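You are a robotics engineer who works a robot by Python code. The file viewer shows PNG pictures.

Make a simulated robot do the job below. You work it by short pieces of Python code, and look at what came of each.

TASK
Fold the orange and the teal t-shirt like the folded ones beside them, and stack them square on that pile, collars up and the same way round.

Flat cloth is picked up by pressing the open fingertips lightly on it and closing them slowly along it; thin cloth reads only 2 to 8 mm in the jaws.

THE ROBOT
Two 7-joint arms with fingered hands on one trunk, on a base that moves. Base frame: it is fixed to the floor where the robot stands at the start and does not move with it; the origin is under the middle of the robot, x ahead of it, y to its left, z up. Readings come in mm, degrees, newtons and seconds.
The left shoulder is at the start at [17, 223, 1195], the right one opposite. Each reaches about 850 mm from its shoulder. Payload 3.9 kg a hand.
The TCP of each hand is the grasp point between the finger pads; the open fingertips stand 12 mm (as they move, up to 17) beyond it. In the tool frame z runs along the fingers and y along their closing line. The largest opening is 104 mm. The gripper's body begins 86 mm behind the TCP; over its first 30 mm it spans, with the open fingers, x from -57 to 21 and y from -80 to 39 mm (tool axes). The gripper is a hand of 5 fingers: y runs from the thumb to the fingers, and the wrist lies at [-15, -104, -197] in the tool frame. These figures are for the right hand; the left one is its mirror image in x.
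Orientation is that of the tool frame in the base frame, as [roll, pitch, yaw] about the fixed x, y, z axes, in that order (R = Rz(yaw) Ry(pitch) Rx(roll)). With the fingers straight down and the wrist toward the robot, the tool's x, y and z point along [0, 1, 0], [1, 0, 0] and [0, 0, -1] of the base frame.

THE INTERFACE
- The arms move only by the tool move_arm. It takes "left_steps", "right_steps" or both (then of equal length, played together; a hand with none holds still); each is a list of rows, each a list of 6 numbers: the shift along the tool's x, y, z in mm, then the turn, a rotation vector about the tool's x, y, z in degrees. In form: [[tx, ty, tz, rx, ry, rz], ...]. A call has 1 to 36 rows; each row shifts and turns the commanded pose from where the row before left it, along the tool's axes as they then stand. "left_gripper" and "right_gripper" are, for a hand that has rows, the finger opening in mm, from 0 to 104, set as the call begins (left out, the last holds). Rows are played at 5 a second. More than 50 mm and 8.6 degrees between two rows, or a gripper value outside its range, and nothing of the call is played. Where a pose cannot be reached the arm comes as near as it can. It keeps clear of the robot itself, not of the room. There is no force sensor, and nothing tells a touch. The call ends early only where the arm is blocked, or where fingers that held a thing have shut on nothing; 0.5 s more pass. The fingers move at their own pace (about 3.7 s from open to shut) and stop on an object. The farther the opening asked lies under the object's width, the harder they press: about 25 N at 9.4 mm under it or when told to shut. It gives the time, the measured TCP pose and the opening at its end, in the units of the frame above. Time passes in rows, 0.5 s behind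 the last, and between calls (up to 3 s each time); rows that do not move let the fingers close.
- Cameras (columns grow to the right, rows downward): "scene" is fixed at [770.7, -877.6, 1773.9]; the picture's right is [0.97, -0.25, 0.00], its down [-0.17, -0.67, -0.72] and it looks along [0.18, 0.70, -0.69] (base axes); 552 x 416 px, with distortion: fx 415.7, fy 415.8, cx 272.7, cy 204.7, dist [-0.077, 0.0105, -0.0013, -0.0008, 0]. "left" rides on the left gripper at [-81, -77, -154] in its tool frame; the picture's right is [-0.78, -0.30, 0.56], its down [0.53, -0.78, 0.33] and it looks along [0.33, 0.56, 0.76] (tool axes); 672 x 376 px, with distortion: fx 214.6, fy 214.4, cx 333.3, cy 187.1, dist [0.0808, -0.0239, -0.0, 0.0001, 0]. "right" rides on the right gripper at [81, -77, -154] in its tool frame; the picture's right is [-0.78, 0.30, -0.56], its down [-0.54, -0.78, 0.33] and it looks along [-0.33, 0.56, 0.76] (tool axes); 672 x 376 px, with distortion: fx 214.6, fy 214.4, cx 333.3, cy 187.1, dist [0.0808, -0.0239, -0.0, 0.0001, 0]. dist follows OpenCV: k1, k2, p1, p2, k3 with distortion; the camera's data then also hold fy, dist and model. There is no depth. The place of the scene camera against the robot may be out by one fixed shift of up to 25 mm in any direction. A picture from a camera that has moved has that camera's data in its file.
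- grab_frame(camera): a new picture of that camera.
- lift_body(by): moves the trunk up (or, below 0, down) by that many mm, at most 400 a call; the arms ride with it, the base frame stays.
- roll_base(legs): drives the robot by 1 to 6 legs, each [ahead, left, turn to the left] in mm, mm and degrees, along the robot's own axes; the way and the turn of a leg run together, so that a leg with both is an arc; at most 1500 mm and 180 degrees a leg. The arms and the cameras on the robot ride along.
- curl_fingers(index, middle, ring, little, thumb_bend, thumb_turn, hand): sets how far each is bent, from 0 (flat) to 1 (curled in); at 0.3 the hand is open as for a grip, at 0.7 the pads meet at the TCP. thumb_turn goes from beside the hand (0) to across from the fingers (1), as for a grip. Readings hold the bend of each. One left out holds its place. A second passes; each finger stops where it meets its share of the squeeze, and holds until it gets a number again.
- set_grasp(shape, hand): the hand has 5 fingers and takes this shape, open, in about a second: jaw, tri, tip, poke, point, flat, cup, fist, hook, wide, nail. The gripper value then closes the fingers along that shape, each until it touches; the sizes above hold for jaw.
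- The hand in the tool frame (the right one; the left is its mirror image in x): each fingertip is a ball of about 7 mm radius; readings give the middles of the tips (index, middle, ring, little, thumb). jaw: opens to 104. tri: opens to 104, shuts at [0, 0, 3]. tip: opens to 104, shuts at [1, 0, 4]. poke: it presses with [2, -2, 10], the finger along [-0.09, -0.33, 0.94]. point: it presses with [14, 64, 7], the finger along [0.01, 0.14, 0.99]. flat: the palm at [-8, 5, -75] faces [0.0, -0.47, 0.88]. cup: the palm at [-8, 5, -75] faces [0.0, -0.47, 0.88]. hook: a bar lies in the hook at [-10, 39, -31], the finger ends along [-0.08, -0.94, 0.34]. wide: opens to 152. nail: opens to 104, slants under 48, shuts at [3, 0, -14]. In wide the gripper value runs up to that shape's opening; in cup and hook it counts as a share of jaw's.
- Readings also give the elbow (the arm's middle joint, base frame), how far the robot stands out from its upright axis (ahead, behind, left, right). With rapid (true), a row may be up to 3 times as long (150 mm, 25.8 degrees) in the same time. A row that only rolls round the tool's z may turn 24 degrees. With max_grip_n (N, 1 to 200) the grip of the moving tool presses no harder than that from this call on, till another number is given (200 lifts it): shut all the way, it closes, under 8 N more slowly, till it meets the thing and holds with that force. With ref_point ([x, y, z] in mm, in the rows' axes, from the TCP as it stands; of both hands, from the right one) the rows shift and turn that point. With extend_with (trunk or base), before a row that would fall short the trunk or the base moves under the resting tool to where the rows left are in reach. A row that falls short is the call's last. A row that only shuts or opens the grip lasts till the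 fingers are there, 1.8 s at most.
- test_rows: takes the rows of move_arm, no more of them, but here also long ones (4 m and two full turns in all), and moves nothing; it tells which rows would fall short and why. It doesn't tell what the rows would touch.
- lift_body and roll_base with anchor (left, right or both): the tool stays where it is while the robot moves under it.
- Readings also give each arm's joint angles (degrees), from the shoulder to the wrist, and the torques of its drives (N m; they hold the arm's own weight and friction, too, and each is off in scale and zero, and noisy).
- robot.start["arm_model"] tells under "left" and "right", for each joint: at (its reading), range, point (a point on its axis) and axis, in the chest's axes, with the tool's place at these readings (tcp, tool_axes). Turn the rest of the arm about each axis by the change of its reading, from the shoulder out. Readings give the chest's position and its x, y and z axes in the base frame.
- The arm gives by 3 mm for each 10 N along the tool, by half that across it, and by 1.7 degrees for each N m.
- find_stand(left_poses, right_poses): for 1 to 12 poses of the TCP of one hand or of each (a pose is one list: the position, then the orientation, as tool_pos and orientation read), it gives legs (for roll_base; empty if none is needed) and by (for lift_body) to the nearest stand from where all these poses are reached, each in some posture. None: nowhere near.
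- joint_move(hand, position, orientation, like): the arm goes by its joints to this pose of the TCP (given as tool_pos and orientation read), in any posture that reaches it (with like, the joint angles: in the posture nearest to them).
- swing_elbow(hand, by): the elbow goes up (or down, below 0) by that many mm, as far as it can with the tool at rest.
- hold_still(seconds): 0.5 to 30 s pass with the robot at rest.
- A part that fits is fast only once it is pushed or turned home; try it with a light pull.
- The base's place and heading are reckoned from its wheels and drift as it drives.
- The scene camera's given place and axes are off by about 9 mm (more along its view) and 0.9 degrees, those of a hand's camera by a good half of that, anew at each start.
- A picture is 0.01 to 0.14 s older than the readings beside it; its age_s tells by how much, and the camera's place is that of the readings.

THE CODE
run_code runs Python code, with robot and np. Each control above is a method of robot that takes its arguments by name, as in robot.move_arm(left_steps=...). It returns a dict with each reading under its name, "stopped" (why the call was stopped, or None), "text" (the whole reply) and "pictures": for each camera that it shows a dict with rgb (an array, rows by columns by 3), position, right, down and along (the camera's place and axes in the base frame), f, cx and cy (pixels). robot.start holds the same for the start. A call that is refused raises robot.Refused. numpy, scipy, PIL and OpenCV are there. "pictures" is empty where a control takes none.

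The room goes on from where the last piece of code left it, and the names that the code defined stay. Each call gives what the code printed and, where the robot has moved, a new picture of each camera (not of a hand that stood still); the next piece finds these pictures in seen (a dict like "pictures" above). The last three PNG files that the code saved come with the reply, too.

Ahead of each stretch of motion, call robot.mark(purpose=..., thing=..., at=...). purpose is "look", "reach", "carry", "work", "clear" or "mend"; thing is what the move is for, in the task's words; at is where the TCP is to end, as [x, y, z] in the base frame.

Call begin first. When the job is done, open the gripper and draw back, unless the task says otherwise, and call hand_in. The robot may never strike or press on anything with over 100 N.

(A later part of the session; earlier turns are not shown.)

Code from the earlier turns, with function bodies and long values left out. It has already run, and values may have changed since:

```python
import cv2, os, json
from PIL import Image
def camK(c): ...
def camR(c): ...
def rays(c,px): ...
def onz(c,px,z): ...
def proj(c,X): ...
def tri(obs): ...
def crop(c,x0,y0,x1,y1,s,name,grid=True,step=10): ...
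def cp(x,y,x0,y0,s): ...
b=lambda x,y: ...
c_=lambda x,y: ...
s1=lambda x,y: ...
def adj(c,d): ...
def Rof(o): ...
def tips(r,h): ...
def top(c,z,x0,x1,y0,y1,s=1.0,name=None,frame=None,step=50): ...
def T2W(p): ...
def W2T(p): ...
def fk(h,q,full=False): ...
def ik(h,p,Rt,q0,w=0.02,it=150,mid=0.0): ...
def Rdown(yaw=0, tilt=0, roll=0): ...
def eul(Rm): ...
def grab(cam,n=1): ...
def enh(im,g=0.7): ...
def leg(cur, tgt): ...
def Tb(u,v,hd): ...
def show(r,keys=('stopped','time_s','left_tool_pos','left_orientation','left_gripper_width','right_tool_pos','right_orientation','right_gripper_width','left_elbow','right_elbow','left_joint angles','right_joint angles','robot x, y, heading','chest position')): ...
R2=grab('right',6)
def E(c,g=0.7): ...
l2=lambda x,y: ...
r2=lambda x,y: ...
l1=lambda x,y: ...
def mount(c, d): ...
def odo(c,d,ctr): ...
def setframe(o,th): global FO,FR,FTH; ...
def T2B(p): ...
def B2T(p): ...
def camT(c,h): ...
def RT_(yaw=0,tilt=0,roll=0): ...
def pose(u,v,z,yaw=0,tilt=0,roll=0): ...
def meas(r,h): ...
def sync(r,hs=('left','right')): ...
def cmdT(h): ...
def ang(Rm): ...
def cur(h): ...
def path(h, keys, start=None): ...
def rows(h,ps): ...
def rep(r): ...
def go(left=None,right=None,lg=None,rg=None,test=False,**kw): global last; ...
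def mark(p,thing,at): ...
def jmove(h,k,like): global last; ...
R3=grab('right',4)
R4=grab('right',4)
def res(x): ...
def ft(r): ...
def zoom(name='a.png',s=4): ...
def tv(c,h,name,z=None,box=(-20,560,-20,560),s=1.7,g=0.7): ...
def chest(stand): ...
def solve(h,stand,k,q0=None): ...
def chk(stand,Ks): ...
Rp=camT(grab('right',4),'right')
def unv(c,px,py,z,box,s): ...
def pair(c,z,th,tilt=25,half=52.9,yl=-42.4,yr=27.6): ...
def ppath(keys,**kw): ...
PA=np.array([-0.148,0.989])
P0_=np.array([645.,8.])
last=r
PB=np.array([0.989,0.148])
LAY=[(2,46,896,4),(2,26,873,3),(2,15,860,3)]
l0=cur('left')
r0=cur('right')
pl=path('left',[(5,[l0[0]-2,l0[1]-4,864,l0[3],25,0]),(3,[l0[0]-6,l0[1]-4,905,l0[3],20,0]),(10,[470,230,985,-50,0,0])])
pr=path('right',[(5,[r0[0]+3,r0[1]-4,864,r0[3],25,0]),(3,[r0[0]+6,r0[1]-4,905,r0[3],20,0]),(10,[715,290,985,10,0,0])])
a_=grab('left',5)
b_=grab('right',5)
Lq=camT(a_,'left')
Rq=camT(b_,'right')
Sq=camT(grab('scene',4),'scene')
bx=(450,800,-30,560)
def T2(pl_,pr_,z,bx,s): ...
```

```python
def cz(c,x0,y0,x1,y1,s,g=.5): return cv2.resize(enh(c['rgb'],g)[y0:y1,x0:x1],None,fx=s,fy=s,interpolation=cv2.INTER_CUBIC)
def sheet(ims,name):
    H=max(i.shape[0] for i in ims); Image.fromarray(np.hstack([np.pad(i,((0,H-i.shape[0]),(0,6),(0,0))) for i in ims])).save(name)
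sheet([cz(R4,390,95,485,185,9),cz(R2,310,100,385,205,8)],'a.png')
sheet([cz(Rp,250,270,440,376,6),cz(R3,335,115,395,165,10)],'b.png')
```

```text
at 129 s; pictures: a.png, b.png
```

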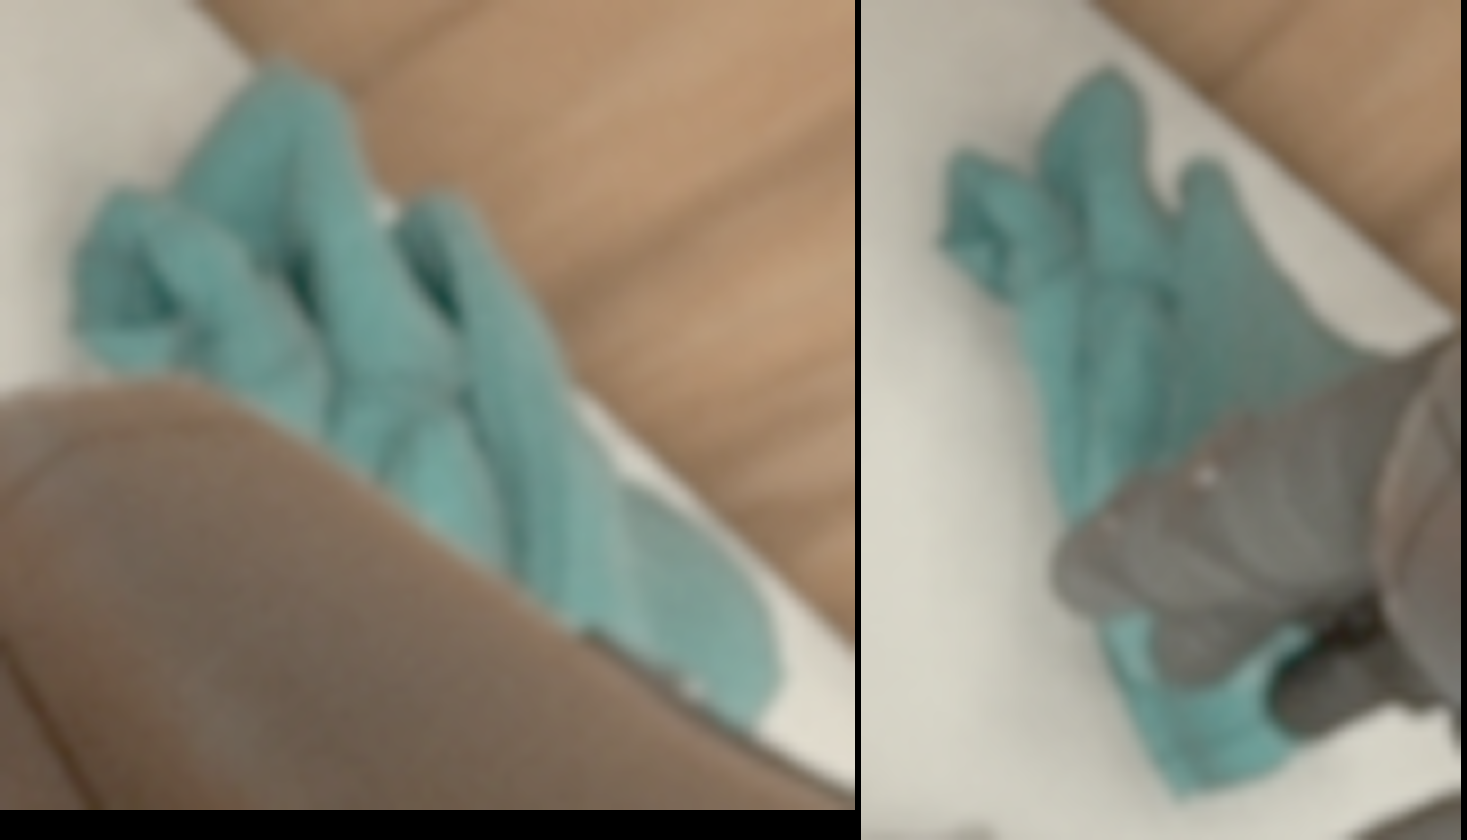

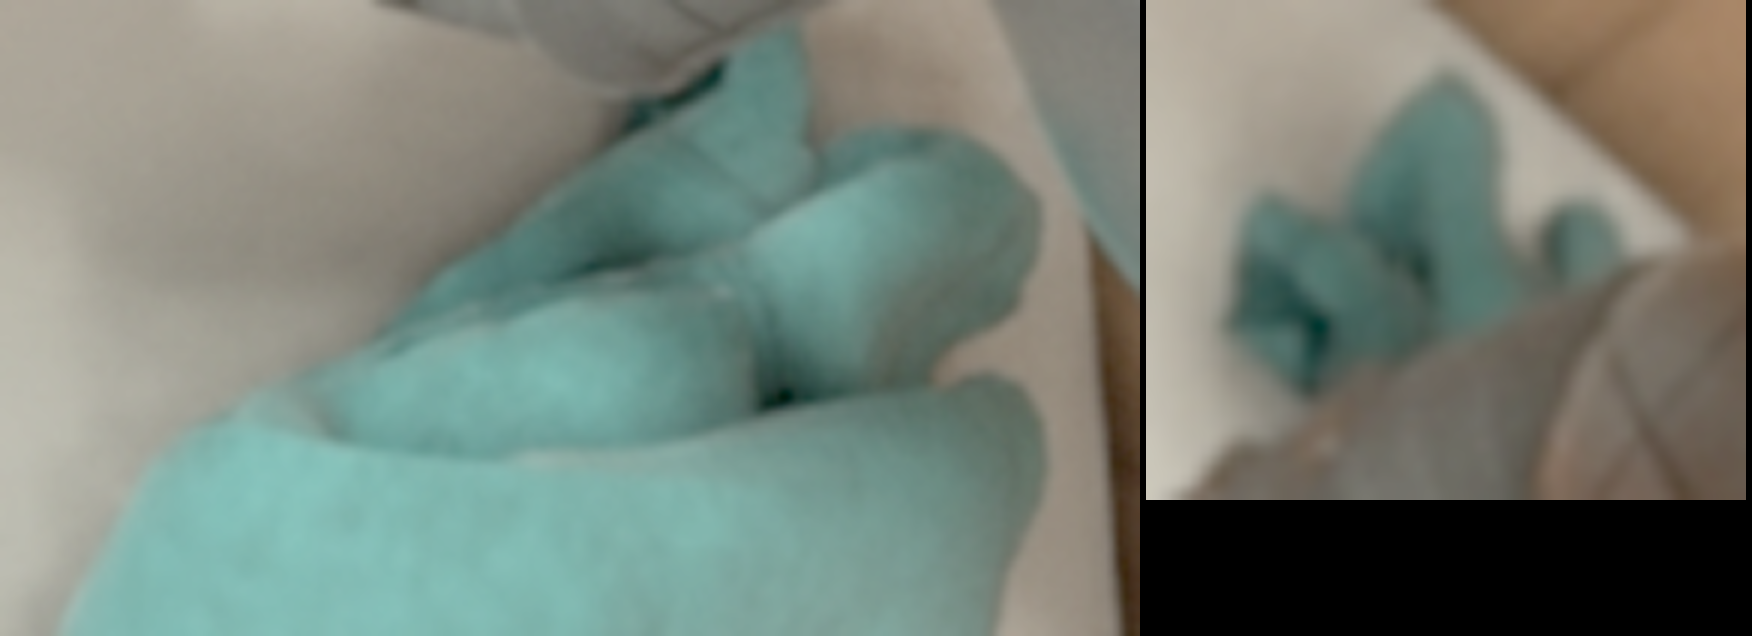

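```python
Rteal=Rq; Lteal=Lq
sync(last)
pl=path('left',[(8,[440,395,880,-50,0,0])])
go(pl,None,test=True)
mark('reach','teal t-shirt',[440,395,880])
r=go(pl,None,45); a_=grab('left',8); Lq=camT(a_,'left')
crop(E(Lq,.55),310,20,530,240,6,'a.png')
_=top(E(Lq,.55),822,460,740,230,540,4,'b.png',step=20)
```

```text
left 8 max step [24.8  0. ]
every row is in reach
t 131.1 stopped None
left [438.9 394.6 880. ] [-50.2  -0.2   0.3] err [-1.1 -0.4  0. ] w 42.4 elb [  71.  216. 1072.] [65.5, 28.0, -65.4, 71.5, 50.5, -58.7, 23.3]
right [713.  290.  986.4] [ 9.9 -0.   0. ] err [-1.2  0.1 -0.2] w 36.9 elb [ 663. -105. 1176.] [87.4, 19.2, -80.2, 40.1, 96.2, -58.2, -25.7]
["left joints allow a turn about the tool's z of: [60.0, -100.0]"]
at 131 s; pictures: scene, left, a.png, b.png
```

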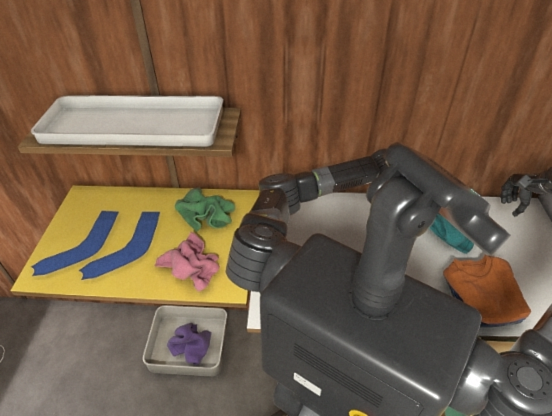

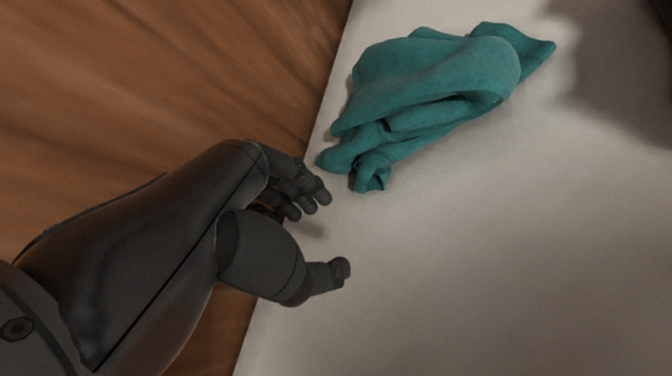

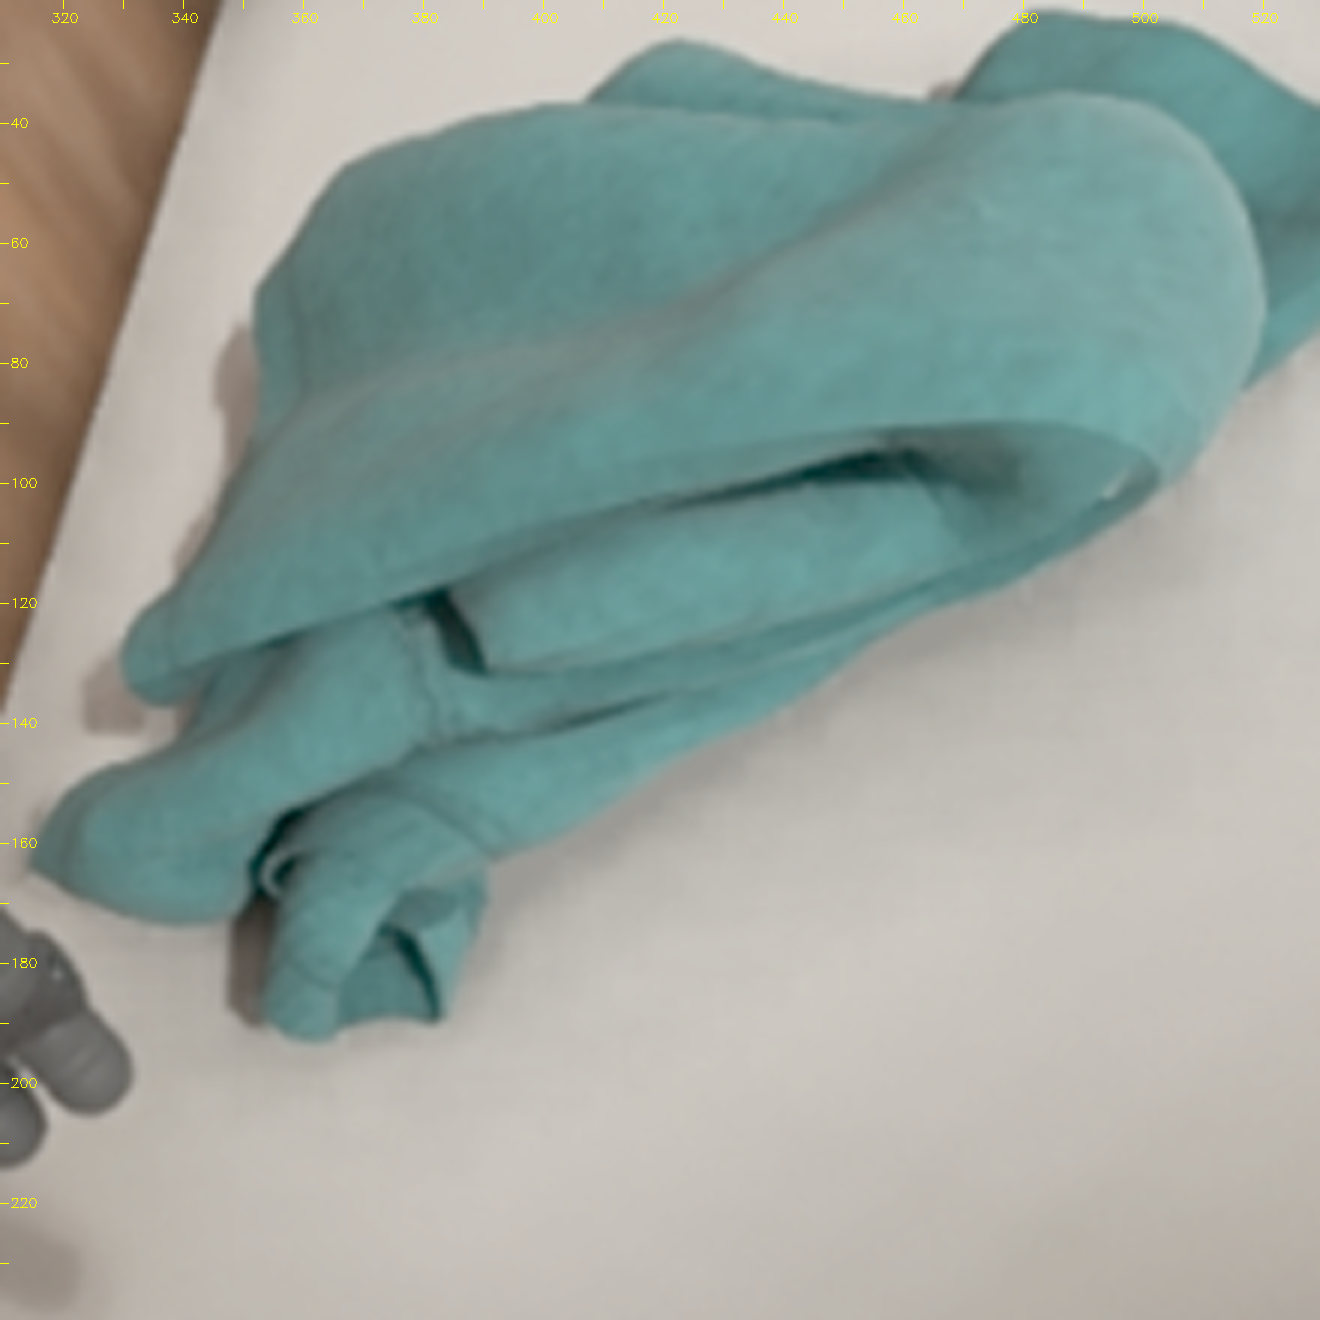

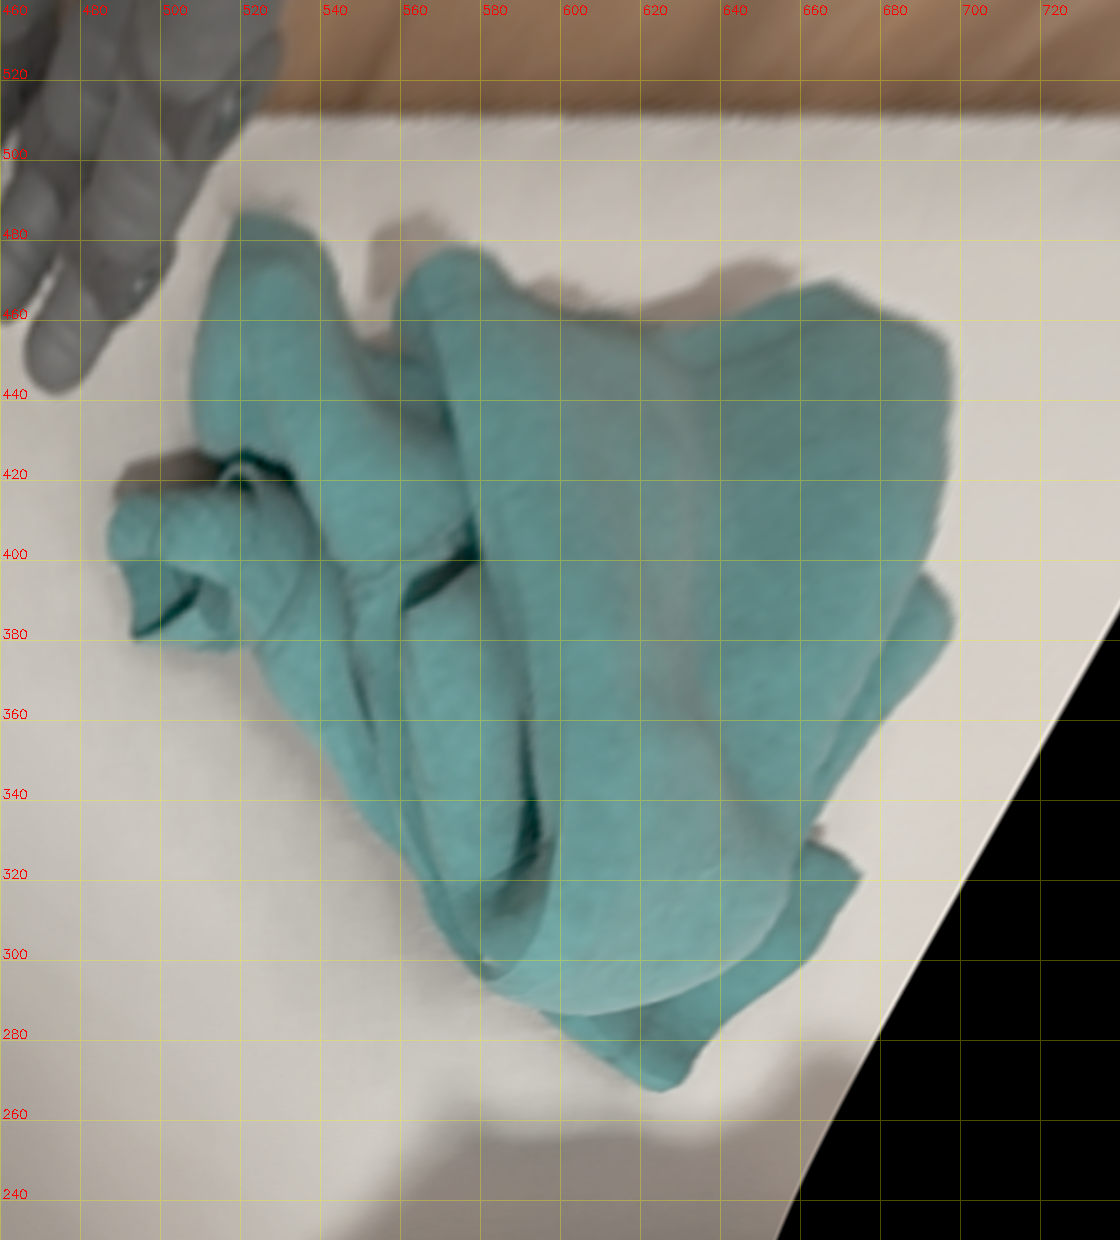

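```python
la=lambda x,y:cp(x,y,310,20,6); rb=lambda x,y:cp(x,y,175,75,8)
for n,p,q in [('lobe2 tip',la(28,865),rb(570,100)),('lobe1 tip',la(440,1022),rb(125,293)),('lobe1 top',la(310,1040),rb(190,150)),('tri left',la(130,680),rb(650,242)),('seam2',la(440,735),rb(325,392)),('seam1',la(495,860),rb(225,360)),('lobe2 top',la(110,820),rb(450,130))]:
    X,e=tri([(Lq,p),(Rteal,q)]); print(n,np.round(X),e)
for k in ([520,452,822,-70,30,0],[522,452,822,-55,30,0],[522,452,822,-55,20,0],[524,452,822,-45,25,0]):
    print(k); go(path('left',[(8,k)]),None,test=True)
go(None,path('right',[(8,[652,298,850,-39,0,0]),(3,[652,298,811,-39,0,0])]),test=True)
```

```text
lobe2 tip [518. 484. 825.] [0.2, 0.2]
lobe1 tip [499. 390. 802.] [0.5, 0.5]
lobe1 top [489. 412. 816.] [3.5, 3.5]
tri left [555. 458. 839.] [0.5, 0.5]
seam2 [542. 387. 832.] [1.5, 1.5]
seam1 [525. 381. 820.] [2.3, 2.3]
lobe2 top [520. 443. 844.] [2.5, 2.5]
[520, 452, 822, -70, 30, 0]
left 8 max step [14.3  4.5]
every row is in reach
[522, 452, 822, -55, 30, 0]
left 8 max step [14.4  3.8]
every row is in reach
[522, 452, 822, -55, 20, 0]
left 8 max step [14.4  2.6]
every row is in reach
[524, 452, 822, -45, 25, 0]
left 8 max step [14.6  3.2]
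every row is in reach
right 11 max step [23.6 10.2]
every row is in reach
at 131 s; pictures: scene
```

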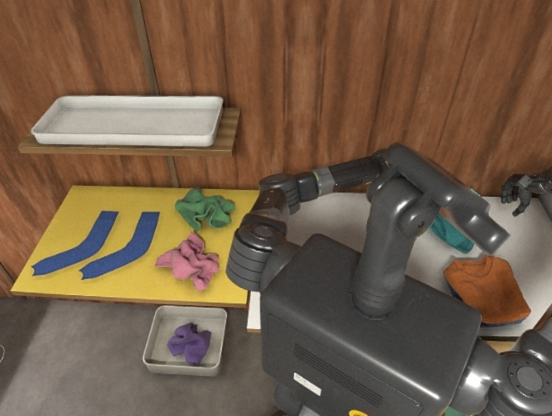

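```python
sync(last)
pl=path('left',[(9,[510,444,872,-62,15,0]),(5,[517,449,821,-62,15,0])])
pr=path('right',[(9,[656,299,872,-36,0,0]),(3,[651,302,824,-39,0,0]),(2,[651,302,811,-39,0,0])])
go(pl,pr,test=True)
mark('reach','teal t-shirt',[517,449,821])
r=go(pl,pr,36,38); ft(r); _=zoom(); print(r['chest position'])
```

```text
left 14 max step [14.3  3.4]
right 14 max step [18.   7.9]
every row is in reach
t 135.3 stopped None
left [517.9 449.4 820.8] [-61.7  15.1  -0.1] err [ 0.9  0.4 -0.2] w 36.4 elb [ 164.  183. 1052.] [63.6, 10.1, -57.2, 31.5, 73.7, -29.9, -26.0]
right [651.4 302.7 813.7] [-38.8   0.2   0. ] err [0.4 0.7 2.7] w 36.4 elb [ 618.  -76. 1112.] [77.5, 9.6, -101.0, 48.4, 52.5, -49.5, 65.6]
["left joints allow a turn about the tool's z of: [0.0, 0.0]", "right joints allow a turn about the tool's z of: [40.0, -30.0]"]
left [[-5.7, 24.5, 4.1], [10.4, 25.5, 3.4], [27.0, 25.0, -0.3], [43.1, 28.4, -11.9], [-0.3, -25.6, 2.8]] [0.56, 0.56, 0.56, 0.56, 0.56, 1.0] [20.01, -0.13, 4.05, 4.73, 0.27, 0.86, 0.0]
right [[5.7, 25.8, 4.4], [-10.6, 25.7, 3.5], [-27.8, 26.1, -0.1], [-41.8, 29.1, -12.3], [-0.6, -27.1, 3.7]] [0.55, 0.56, 0.56, 0.55, 0.55, 1.0] [16.2, 0.45, 3.5, 0.47, -0.28, 0.13, 0.08]
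[978.7, -616.2, 1195.0]
at 135 s; pictures: scene, right, left, a.png
```

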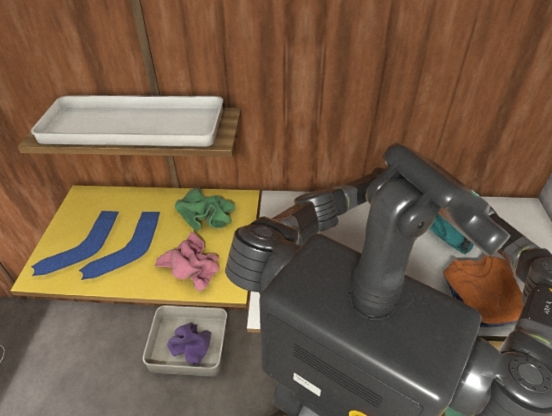

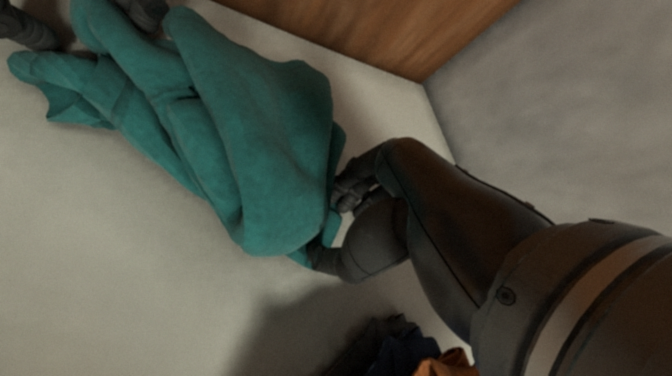

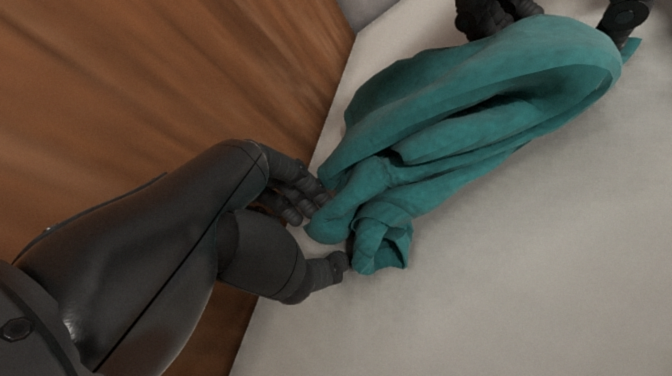

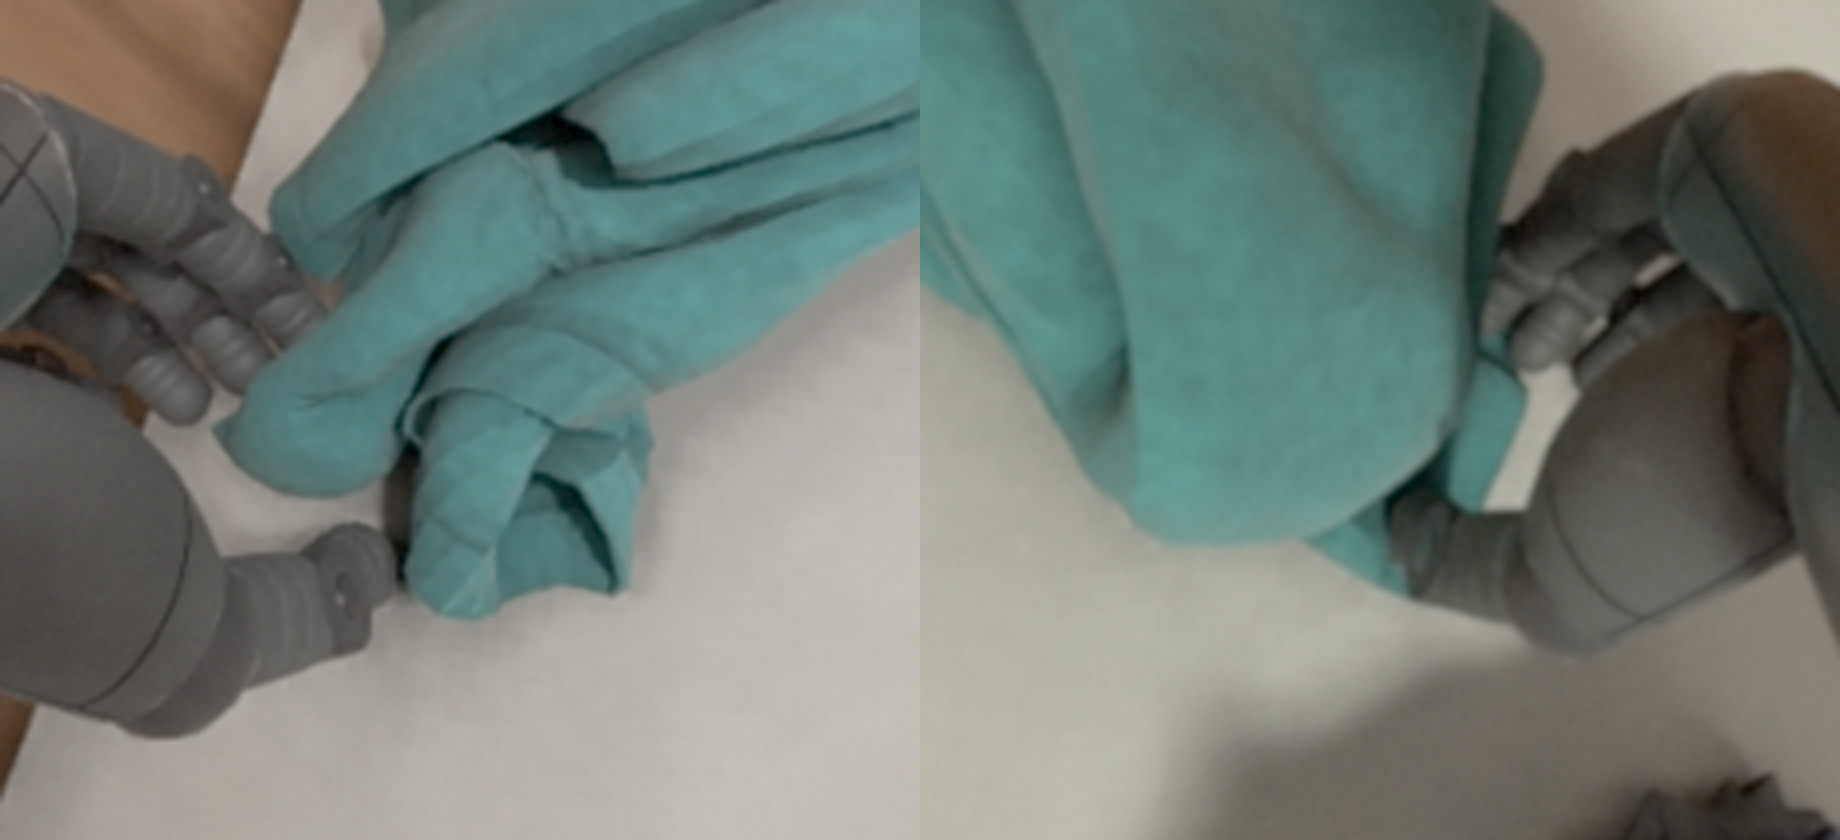

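```python
pl=path('left',[(4,[515,448,817,-62,15,0]),(4,[515,448,817,-62,15,0])]); pr=path('right',[(8,[651,302,810.7,-39,0,0])])
mark('reach','teal t-shirt',[515,448,817])
r=go(pl,pr,0,0); ft(r)
assert not r['stopped']
pl=path('left',[(7,[450,405,915,-60,15,0])]); pr=path('right',[(3,[648,303,850,-36,0,0]),(4,[620,305,915,-28,5,0])])
go(pl,pr,test=True)
mark('work','teal t-shirt',[450,405,915])
r=go(pl,pr); ft(r); a_,b_=zoom()
```

```text
t 137.4 stopped None
left [515.7 449.1 817. ] [-61.6  15.1  -0.1] err [0.7 1.1 0. ] w 0.0 elb [ 162.  183. 1050.] [63.1, 10.3, -57.0, 31.6, 73.8, -29.6, -26.3]
right [651.  303.4 814.2] [-38.7   0.1   0.1] err [-0.   1.4  3.5] w 0.0 elb [ 617.  -75. 1112.] [77.5, 9.5, -100.9, 48.2, 52.8, -49.4, 65.2]
["left joints allow a turn about the tool's z of: [0.0, 0.0]", "right joints allow a turn about the tool's z of: [40.0, -30.0]"]
left [[-5.9, 3.3, 4.5], [11.5, 1.1, 4.0], [28.4, 0.1, 0.5], [42.9, 1.9, -11.7], [-0.2, -11.2, 3.8]] [0.68, 0.71, 0.72, 0.72, 0.7, 1.0] [19.54, -0.4, 4.25, 4.56, 0.27, 0.8, -0.02]
right [[4.4, 2.8, 3.6], [-12.4, 2.4, 4.7], [-28.4, 0.0, -0.4], [-41.5, 2.1, -12.0], [-1.0, -11.6, 4.1]] [0.69, 0.71, 0.72, 0.72, 0.7, 1.0] [15.87, 0.52, 2.73, -0.29, -0.2, -0.14, -0.02]
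left 7 max step [17.9  0.3]
right 7 max step [20.2  3.1]
every row is in reach
t 139.7 stopped None
left [450.7 405.6 915. ] [-60.   15.1   0. ] err [0.7 0.6 0. ] w 0.0 elb [  35.  213. 1062.] [61.6, 33.4, -60.9, 77.5, 53.4, -43.6, 12.6]
right [620.7 304.9 915.3] [-27.9   5.1   0.1] err [ 0.7 -0.1  0.3] w 0.0 elb [ 656.  -99. 1166.] [86.8, 17.5, -99.4, 68.8, 51.7, -53.4, 63.9]
["left joints allow a turn about the tool's z of: [70.0, -130.0]", "right joints allow a turn about the tool's z of: [70.0, -70.0]"]
left [[-6.2, 4.0, 4.5], [12.0, 0.4, 3.8], [28.4, 0.1, 0.5], [42.9, 1.9, -11.7], [-0.9, -9.7, 4.3]] [0.68, 0.72, 0.72, 0.72, 0.7, 1.0] [17.51, 1.66, 7.56, 3.88, -0.01, 0.96, -0.04]
right [[6.8, 3.9, 3.9], [-6.5, 2.9, 4.5], [-28.4, 0.0, -0.4], [-41.5, 2.1, -12.0], [2.7, -10.3, 4.2]] [0.69, 0.71, 0.72, 0.72, 0.7, 1.0] [19.09, -0.33, 5.76, -0.41, -0.5, 0.32, 0.01]
at 140 s; pictures: scene, right, left, a.png
```

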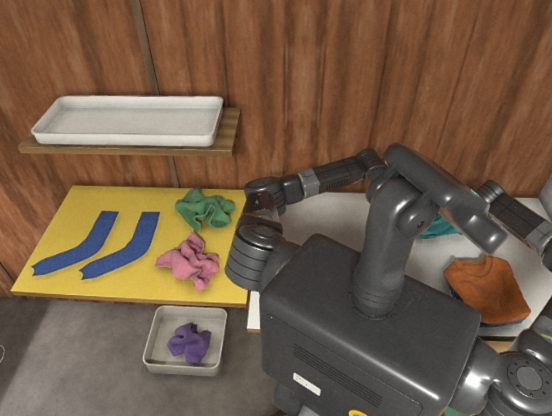

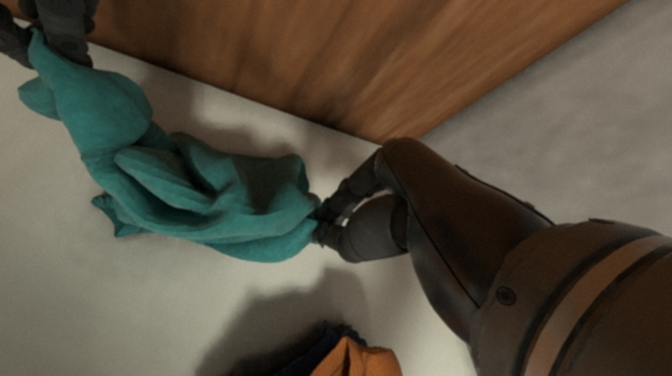

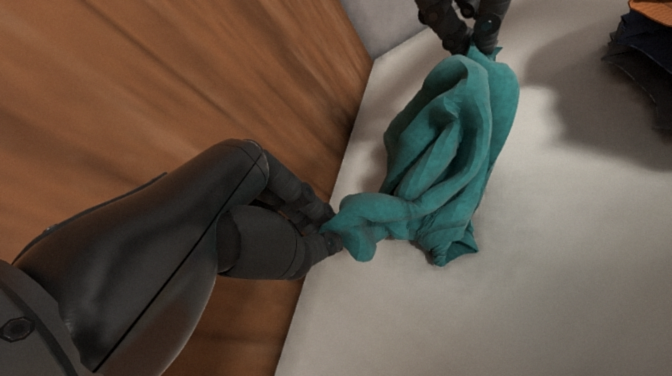

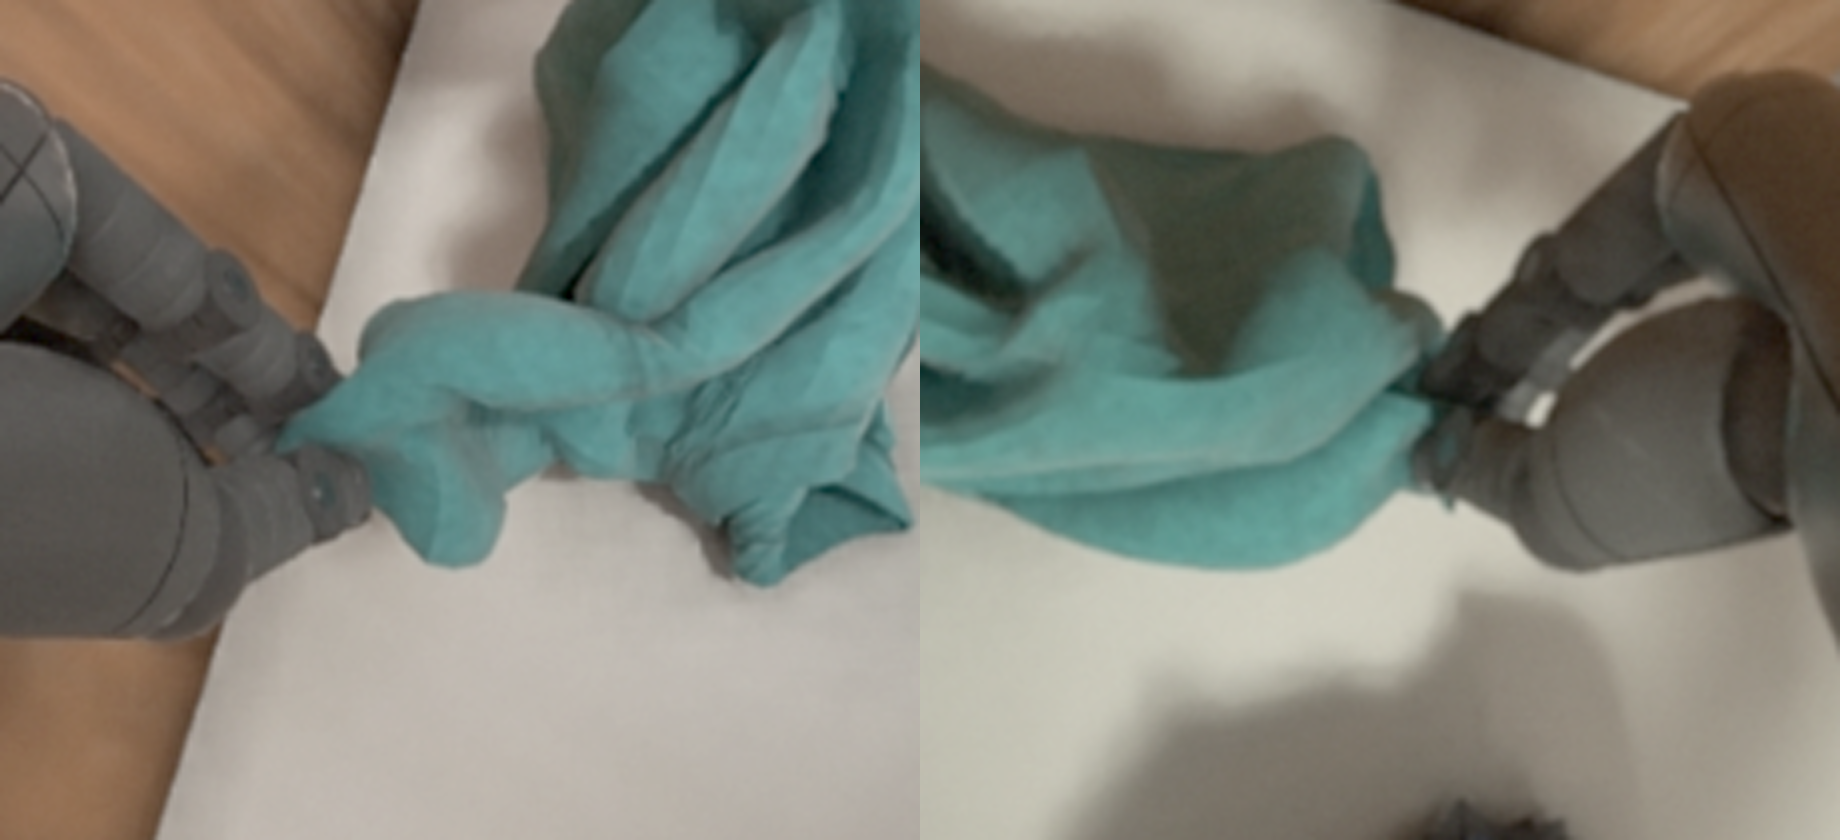

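```python
pl=path('left',[(12,[200,330,1070,-45,20,0])]); pr=path('right',[(12,[515,295,1070,0,20,0])])
go(pl,pr,test=True)
mark('work','teal t-shirt',[200,330,1070])
r=go(pl,pr); a_=grab('left',3); b_=grab('right',3)
sheet([cz(a_,250,0,672,376,2,.55),cz(b_,0,0,420,376,2,.55)],'a.png')
```

```text
left 12 max step [25.3  1.3]
right 12 max step [15.6  2.6]
every row is in reach
t 143.5 stopped None
left [ 200.2  328.3 1068.5] [-44.9  20.1  -0.5] err [ 0.2 -1.7 -1.5] w 0.0 elb [-212.  121. 1180.] [53.6, 85.4, -45.2, 128.7, 59.0, -48.9, 40.7]
right [ 515.8  294.2 1069.8] [ 0.3 19.8 -0.1] err [ 0.8 -0.8 -0.2] w 0.0 elb [ 686. -135. 1229.] [98.4, 25.5, -94.6, 92.2, 54.3, -44.6, 52.7]
["left joints allow a turn about the tool's z of: [210.0, -120.0]", "right joints allow a turn about the tool's z of: [140.0, -20.0]"]
at 144 s; pictures: scene, right, left, a.png
```

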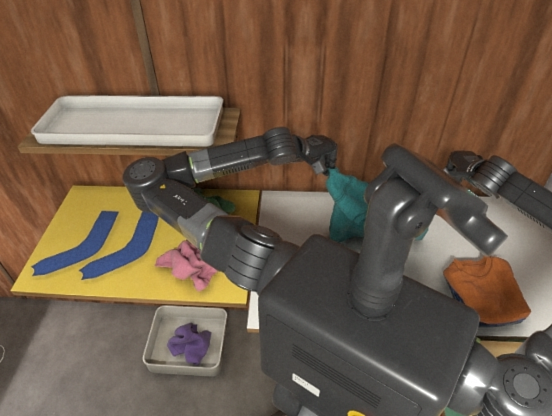

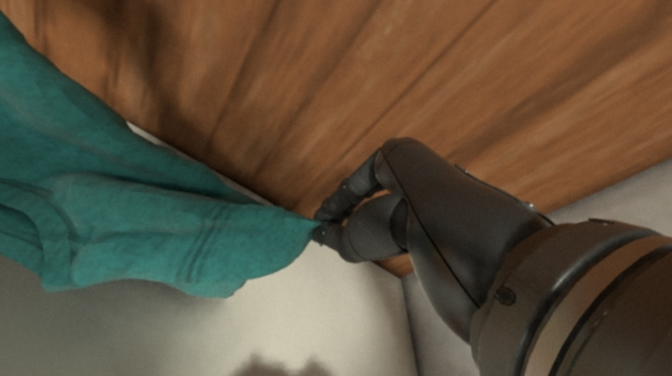

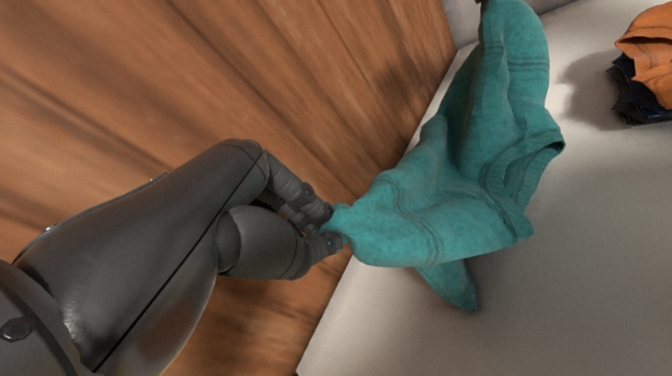

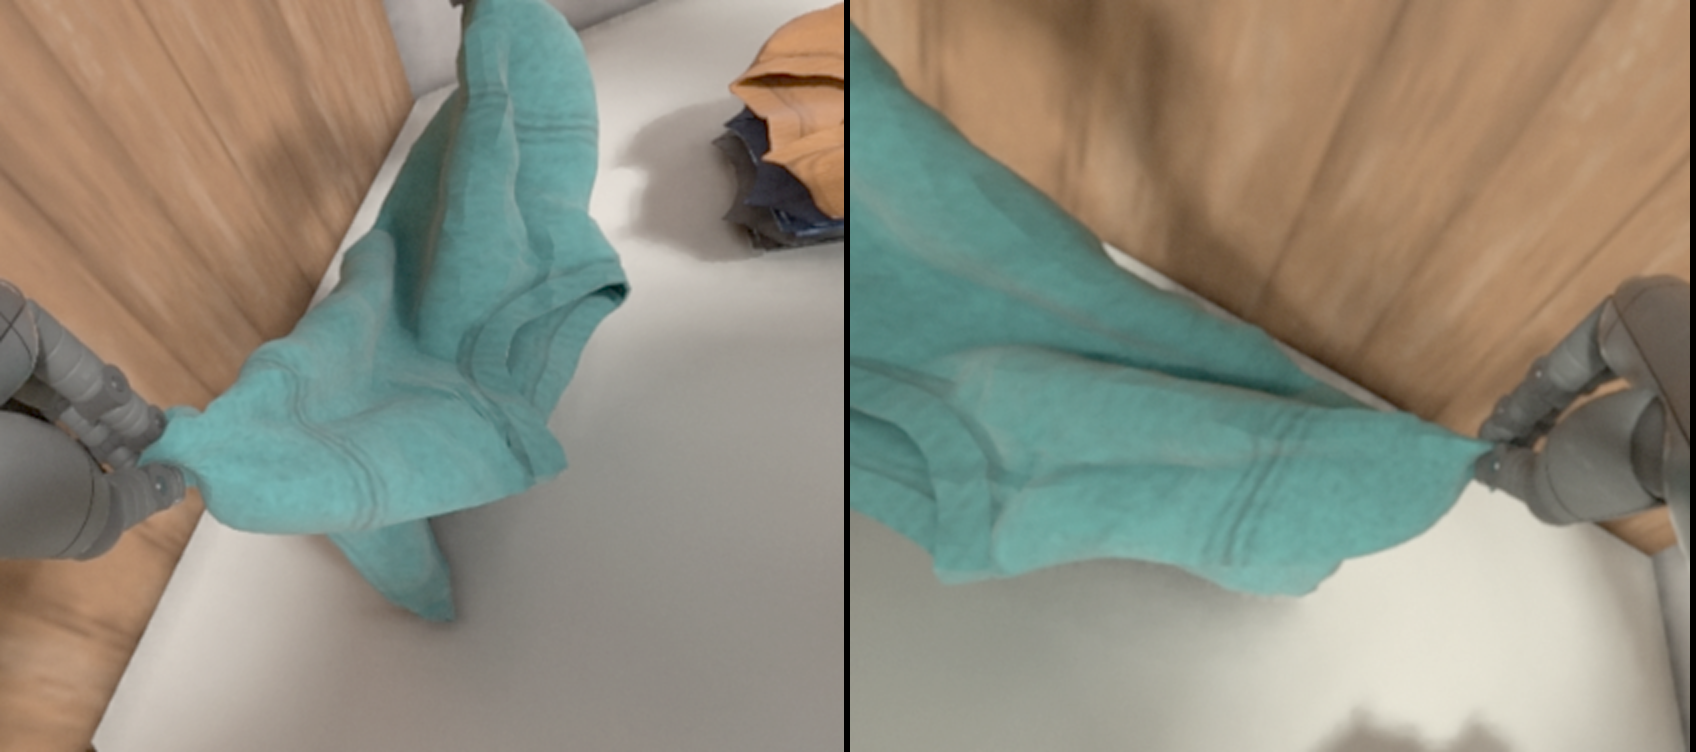

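```python
def stand(r): p=B2T([*r['robot x, y, heading'][:2],0]); return (p[0],p[1],r['robot x, y, heading'][2]-FTH)
print(stand(last))
mark('work','teal t-shirt',[515,295,1070])
r=robot.roll_base(legs=[leg(stand(last),(240,-224,90))],anchor='both'); last=r; sync(r); rep(r); print(stand(r))
```

```text
(np.float64(220.80339323038015), np.float64(-221.02486863882024), np.float64(57.68081644344775))
t 149.3 stopped None
left [ 207.7  328.6 1068.6] [-45.   20.2   0.1] err [0. 0. 0.] w 0.0 elb [-152.   61. 1103.] [70.3, 34.7, -56.4, 101.7, 61.7, -57.8, 15.6]
right [ 522.7  290.6 1070. ] [-0.2 20.   0.2] err [0. 0. 0.] w 0.0 elb [ 764.  -75. 1215.] [101.2, 69.0, -95.9, 122.3, 44.1, -60.1, 67.0]
(np.float64(240.92346824609933), np.float64(-222.22177354808937), np.float64(89.58081644344774))
at 150 s; pictures: scene, right, left
```

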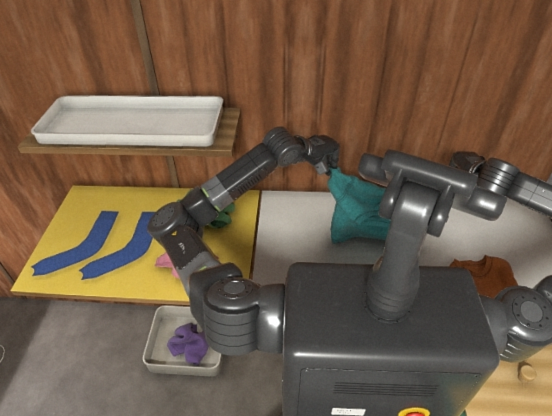

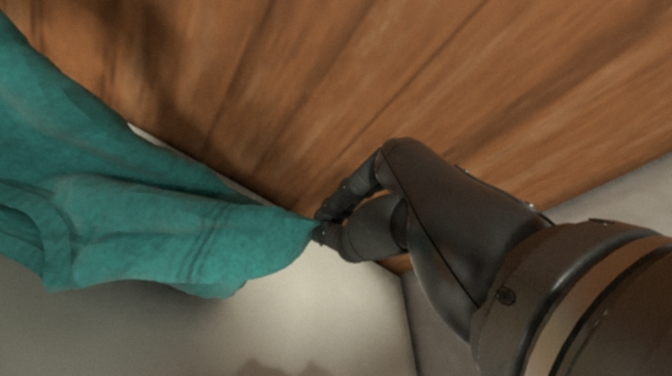

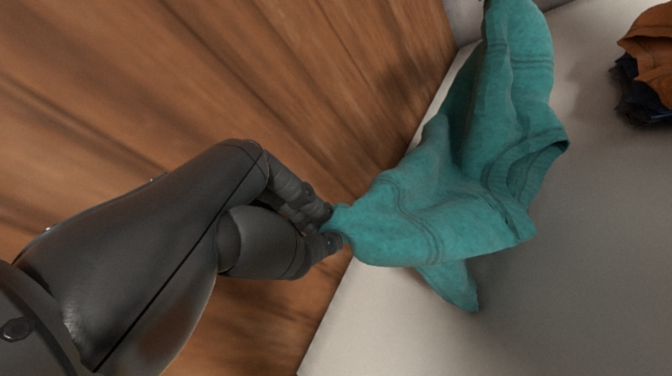

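```python
kl=[(10,[75,190,1165,-40,15,0])]; kr=[(10,[455,190,1165,10,15,0])]
go(path('left',kl+[(4,[65,90,1150,-40,10,0]),(12,[65,390,830,0,-15,0])]),path('right',kr+[(4,[465,90,1150,25,10,0]),(12,[465,390,830,-10,-15,0])]),test=True)
mark('work','teal t-shirt',[75,190,1165])
r=go(path('left',kl),path('right',kr)); a_=grab('left',3); b_=grab('right',3)
sheet([cz(a_,250,0,672,376,2,.55),cz(b_,0,0,420,376,2,.55)],'a.png'); crop(E(grab('scene',3)),250,130,500,300,5,'b.png')
```

```text
left 26 max step [72.4  6.3]
right 26 max step [72.4  7.8]
every row is in reach
t 153.0 stopped None
left [  72.6  190.1 1164.3] [-40.  15.   0.] err [-2.4  0.1 -0.7] w 0.0 elb [-261.  -35. 1163.] [76.0, 61.4, -41.7, 126.1, 84.3, -74.3, 23.2]
right [ 452.6  190.  1164.5] [10.  14.9  0. ] err [-2.4  0.  -0.5] w 0.0 elb [ 761.  -81. 1256.] [116.5, 67.5, -86.2, 133.6, 71.6, -74.6, 60.1]
["left joints allow a turn about the tool's z of: [190.0, -170.0]", "right joints allow a turn about the tool's z of: [140.0, -220.0]"]
at 154 s; pictures: scene, right, left, a.png, b.png
```

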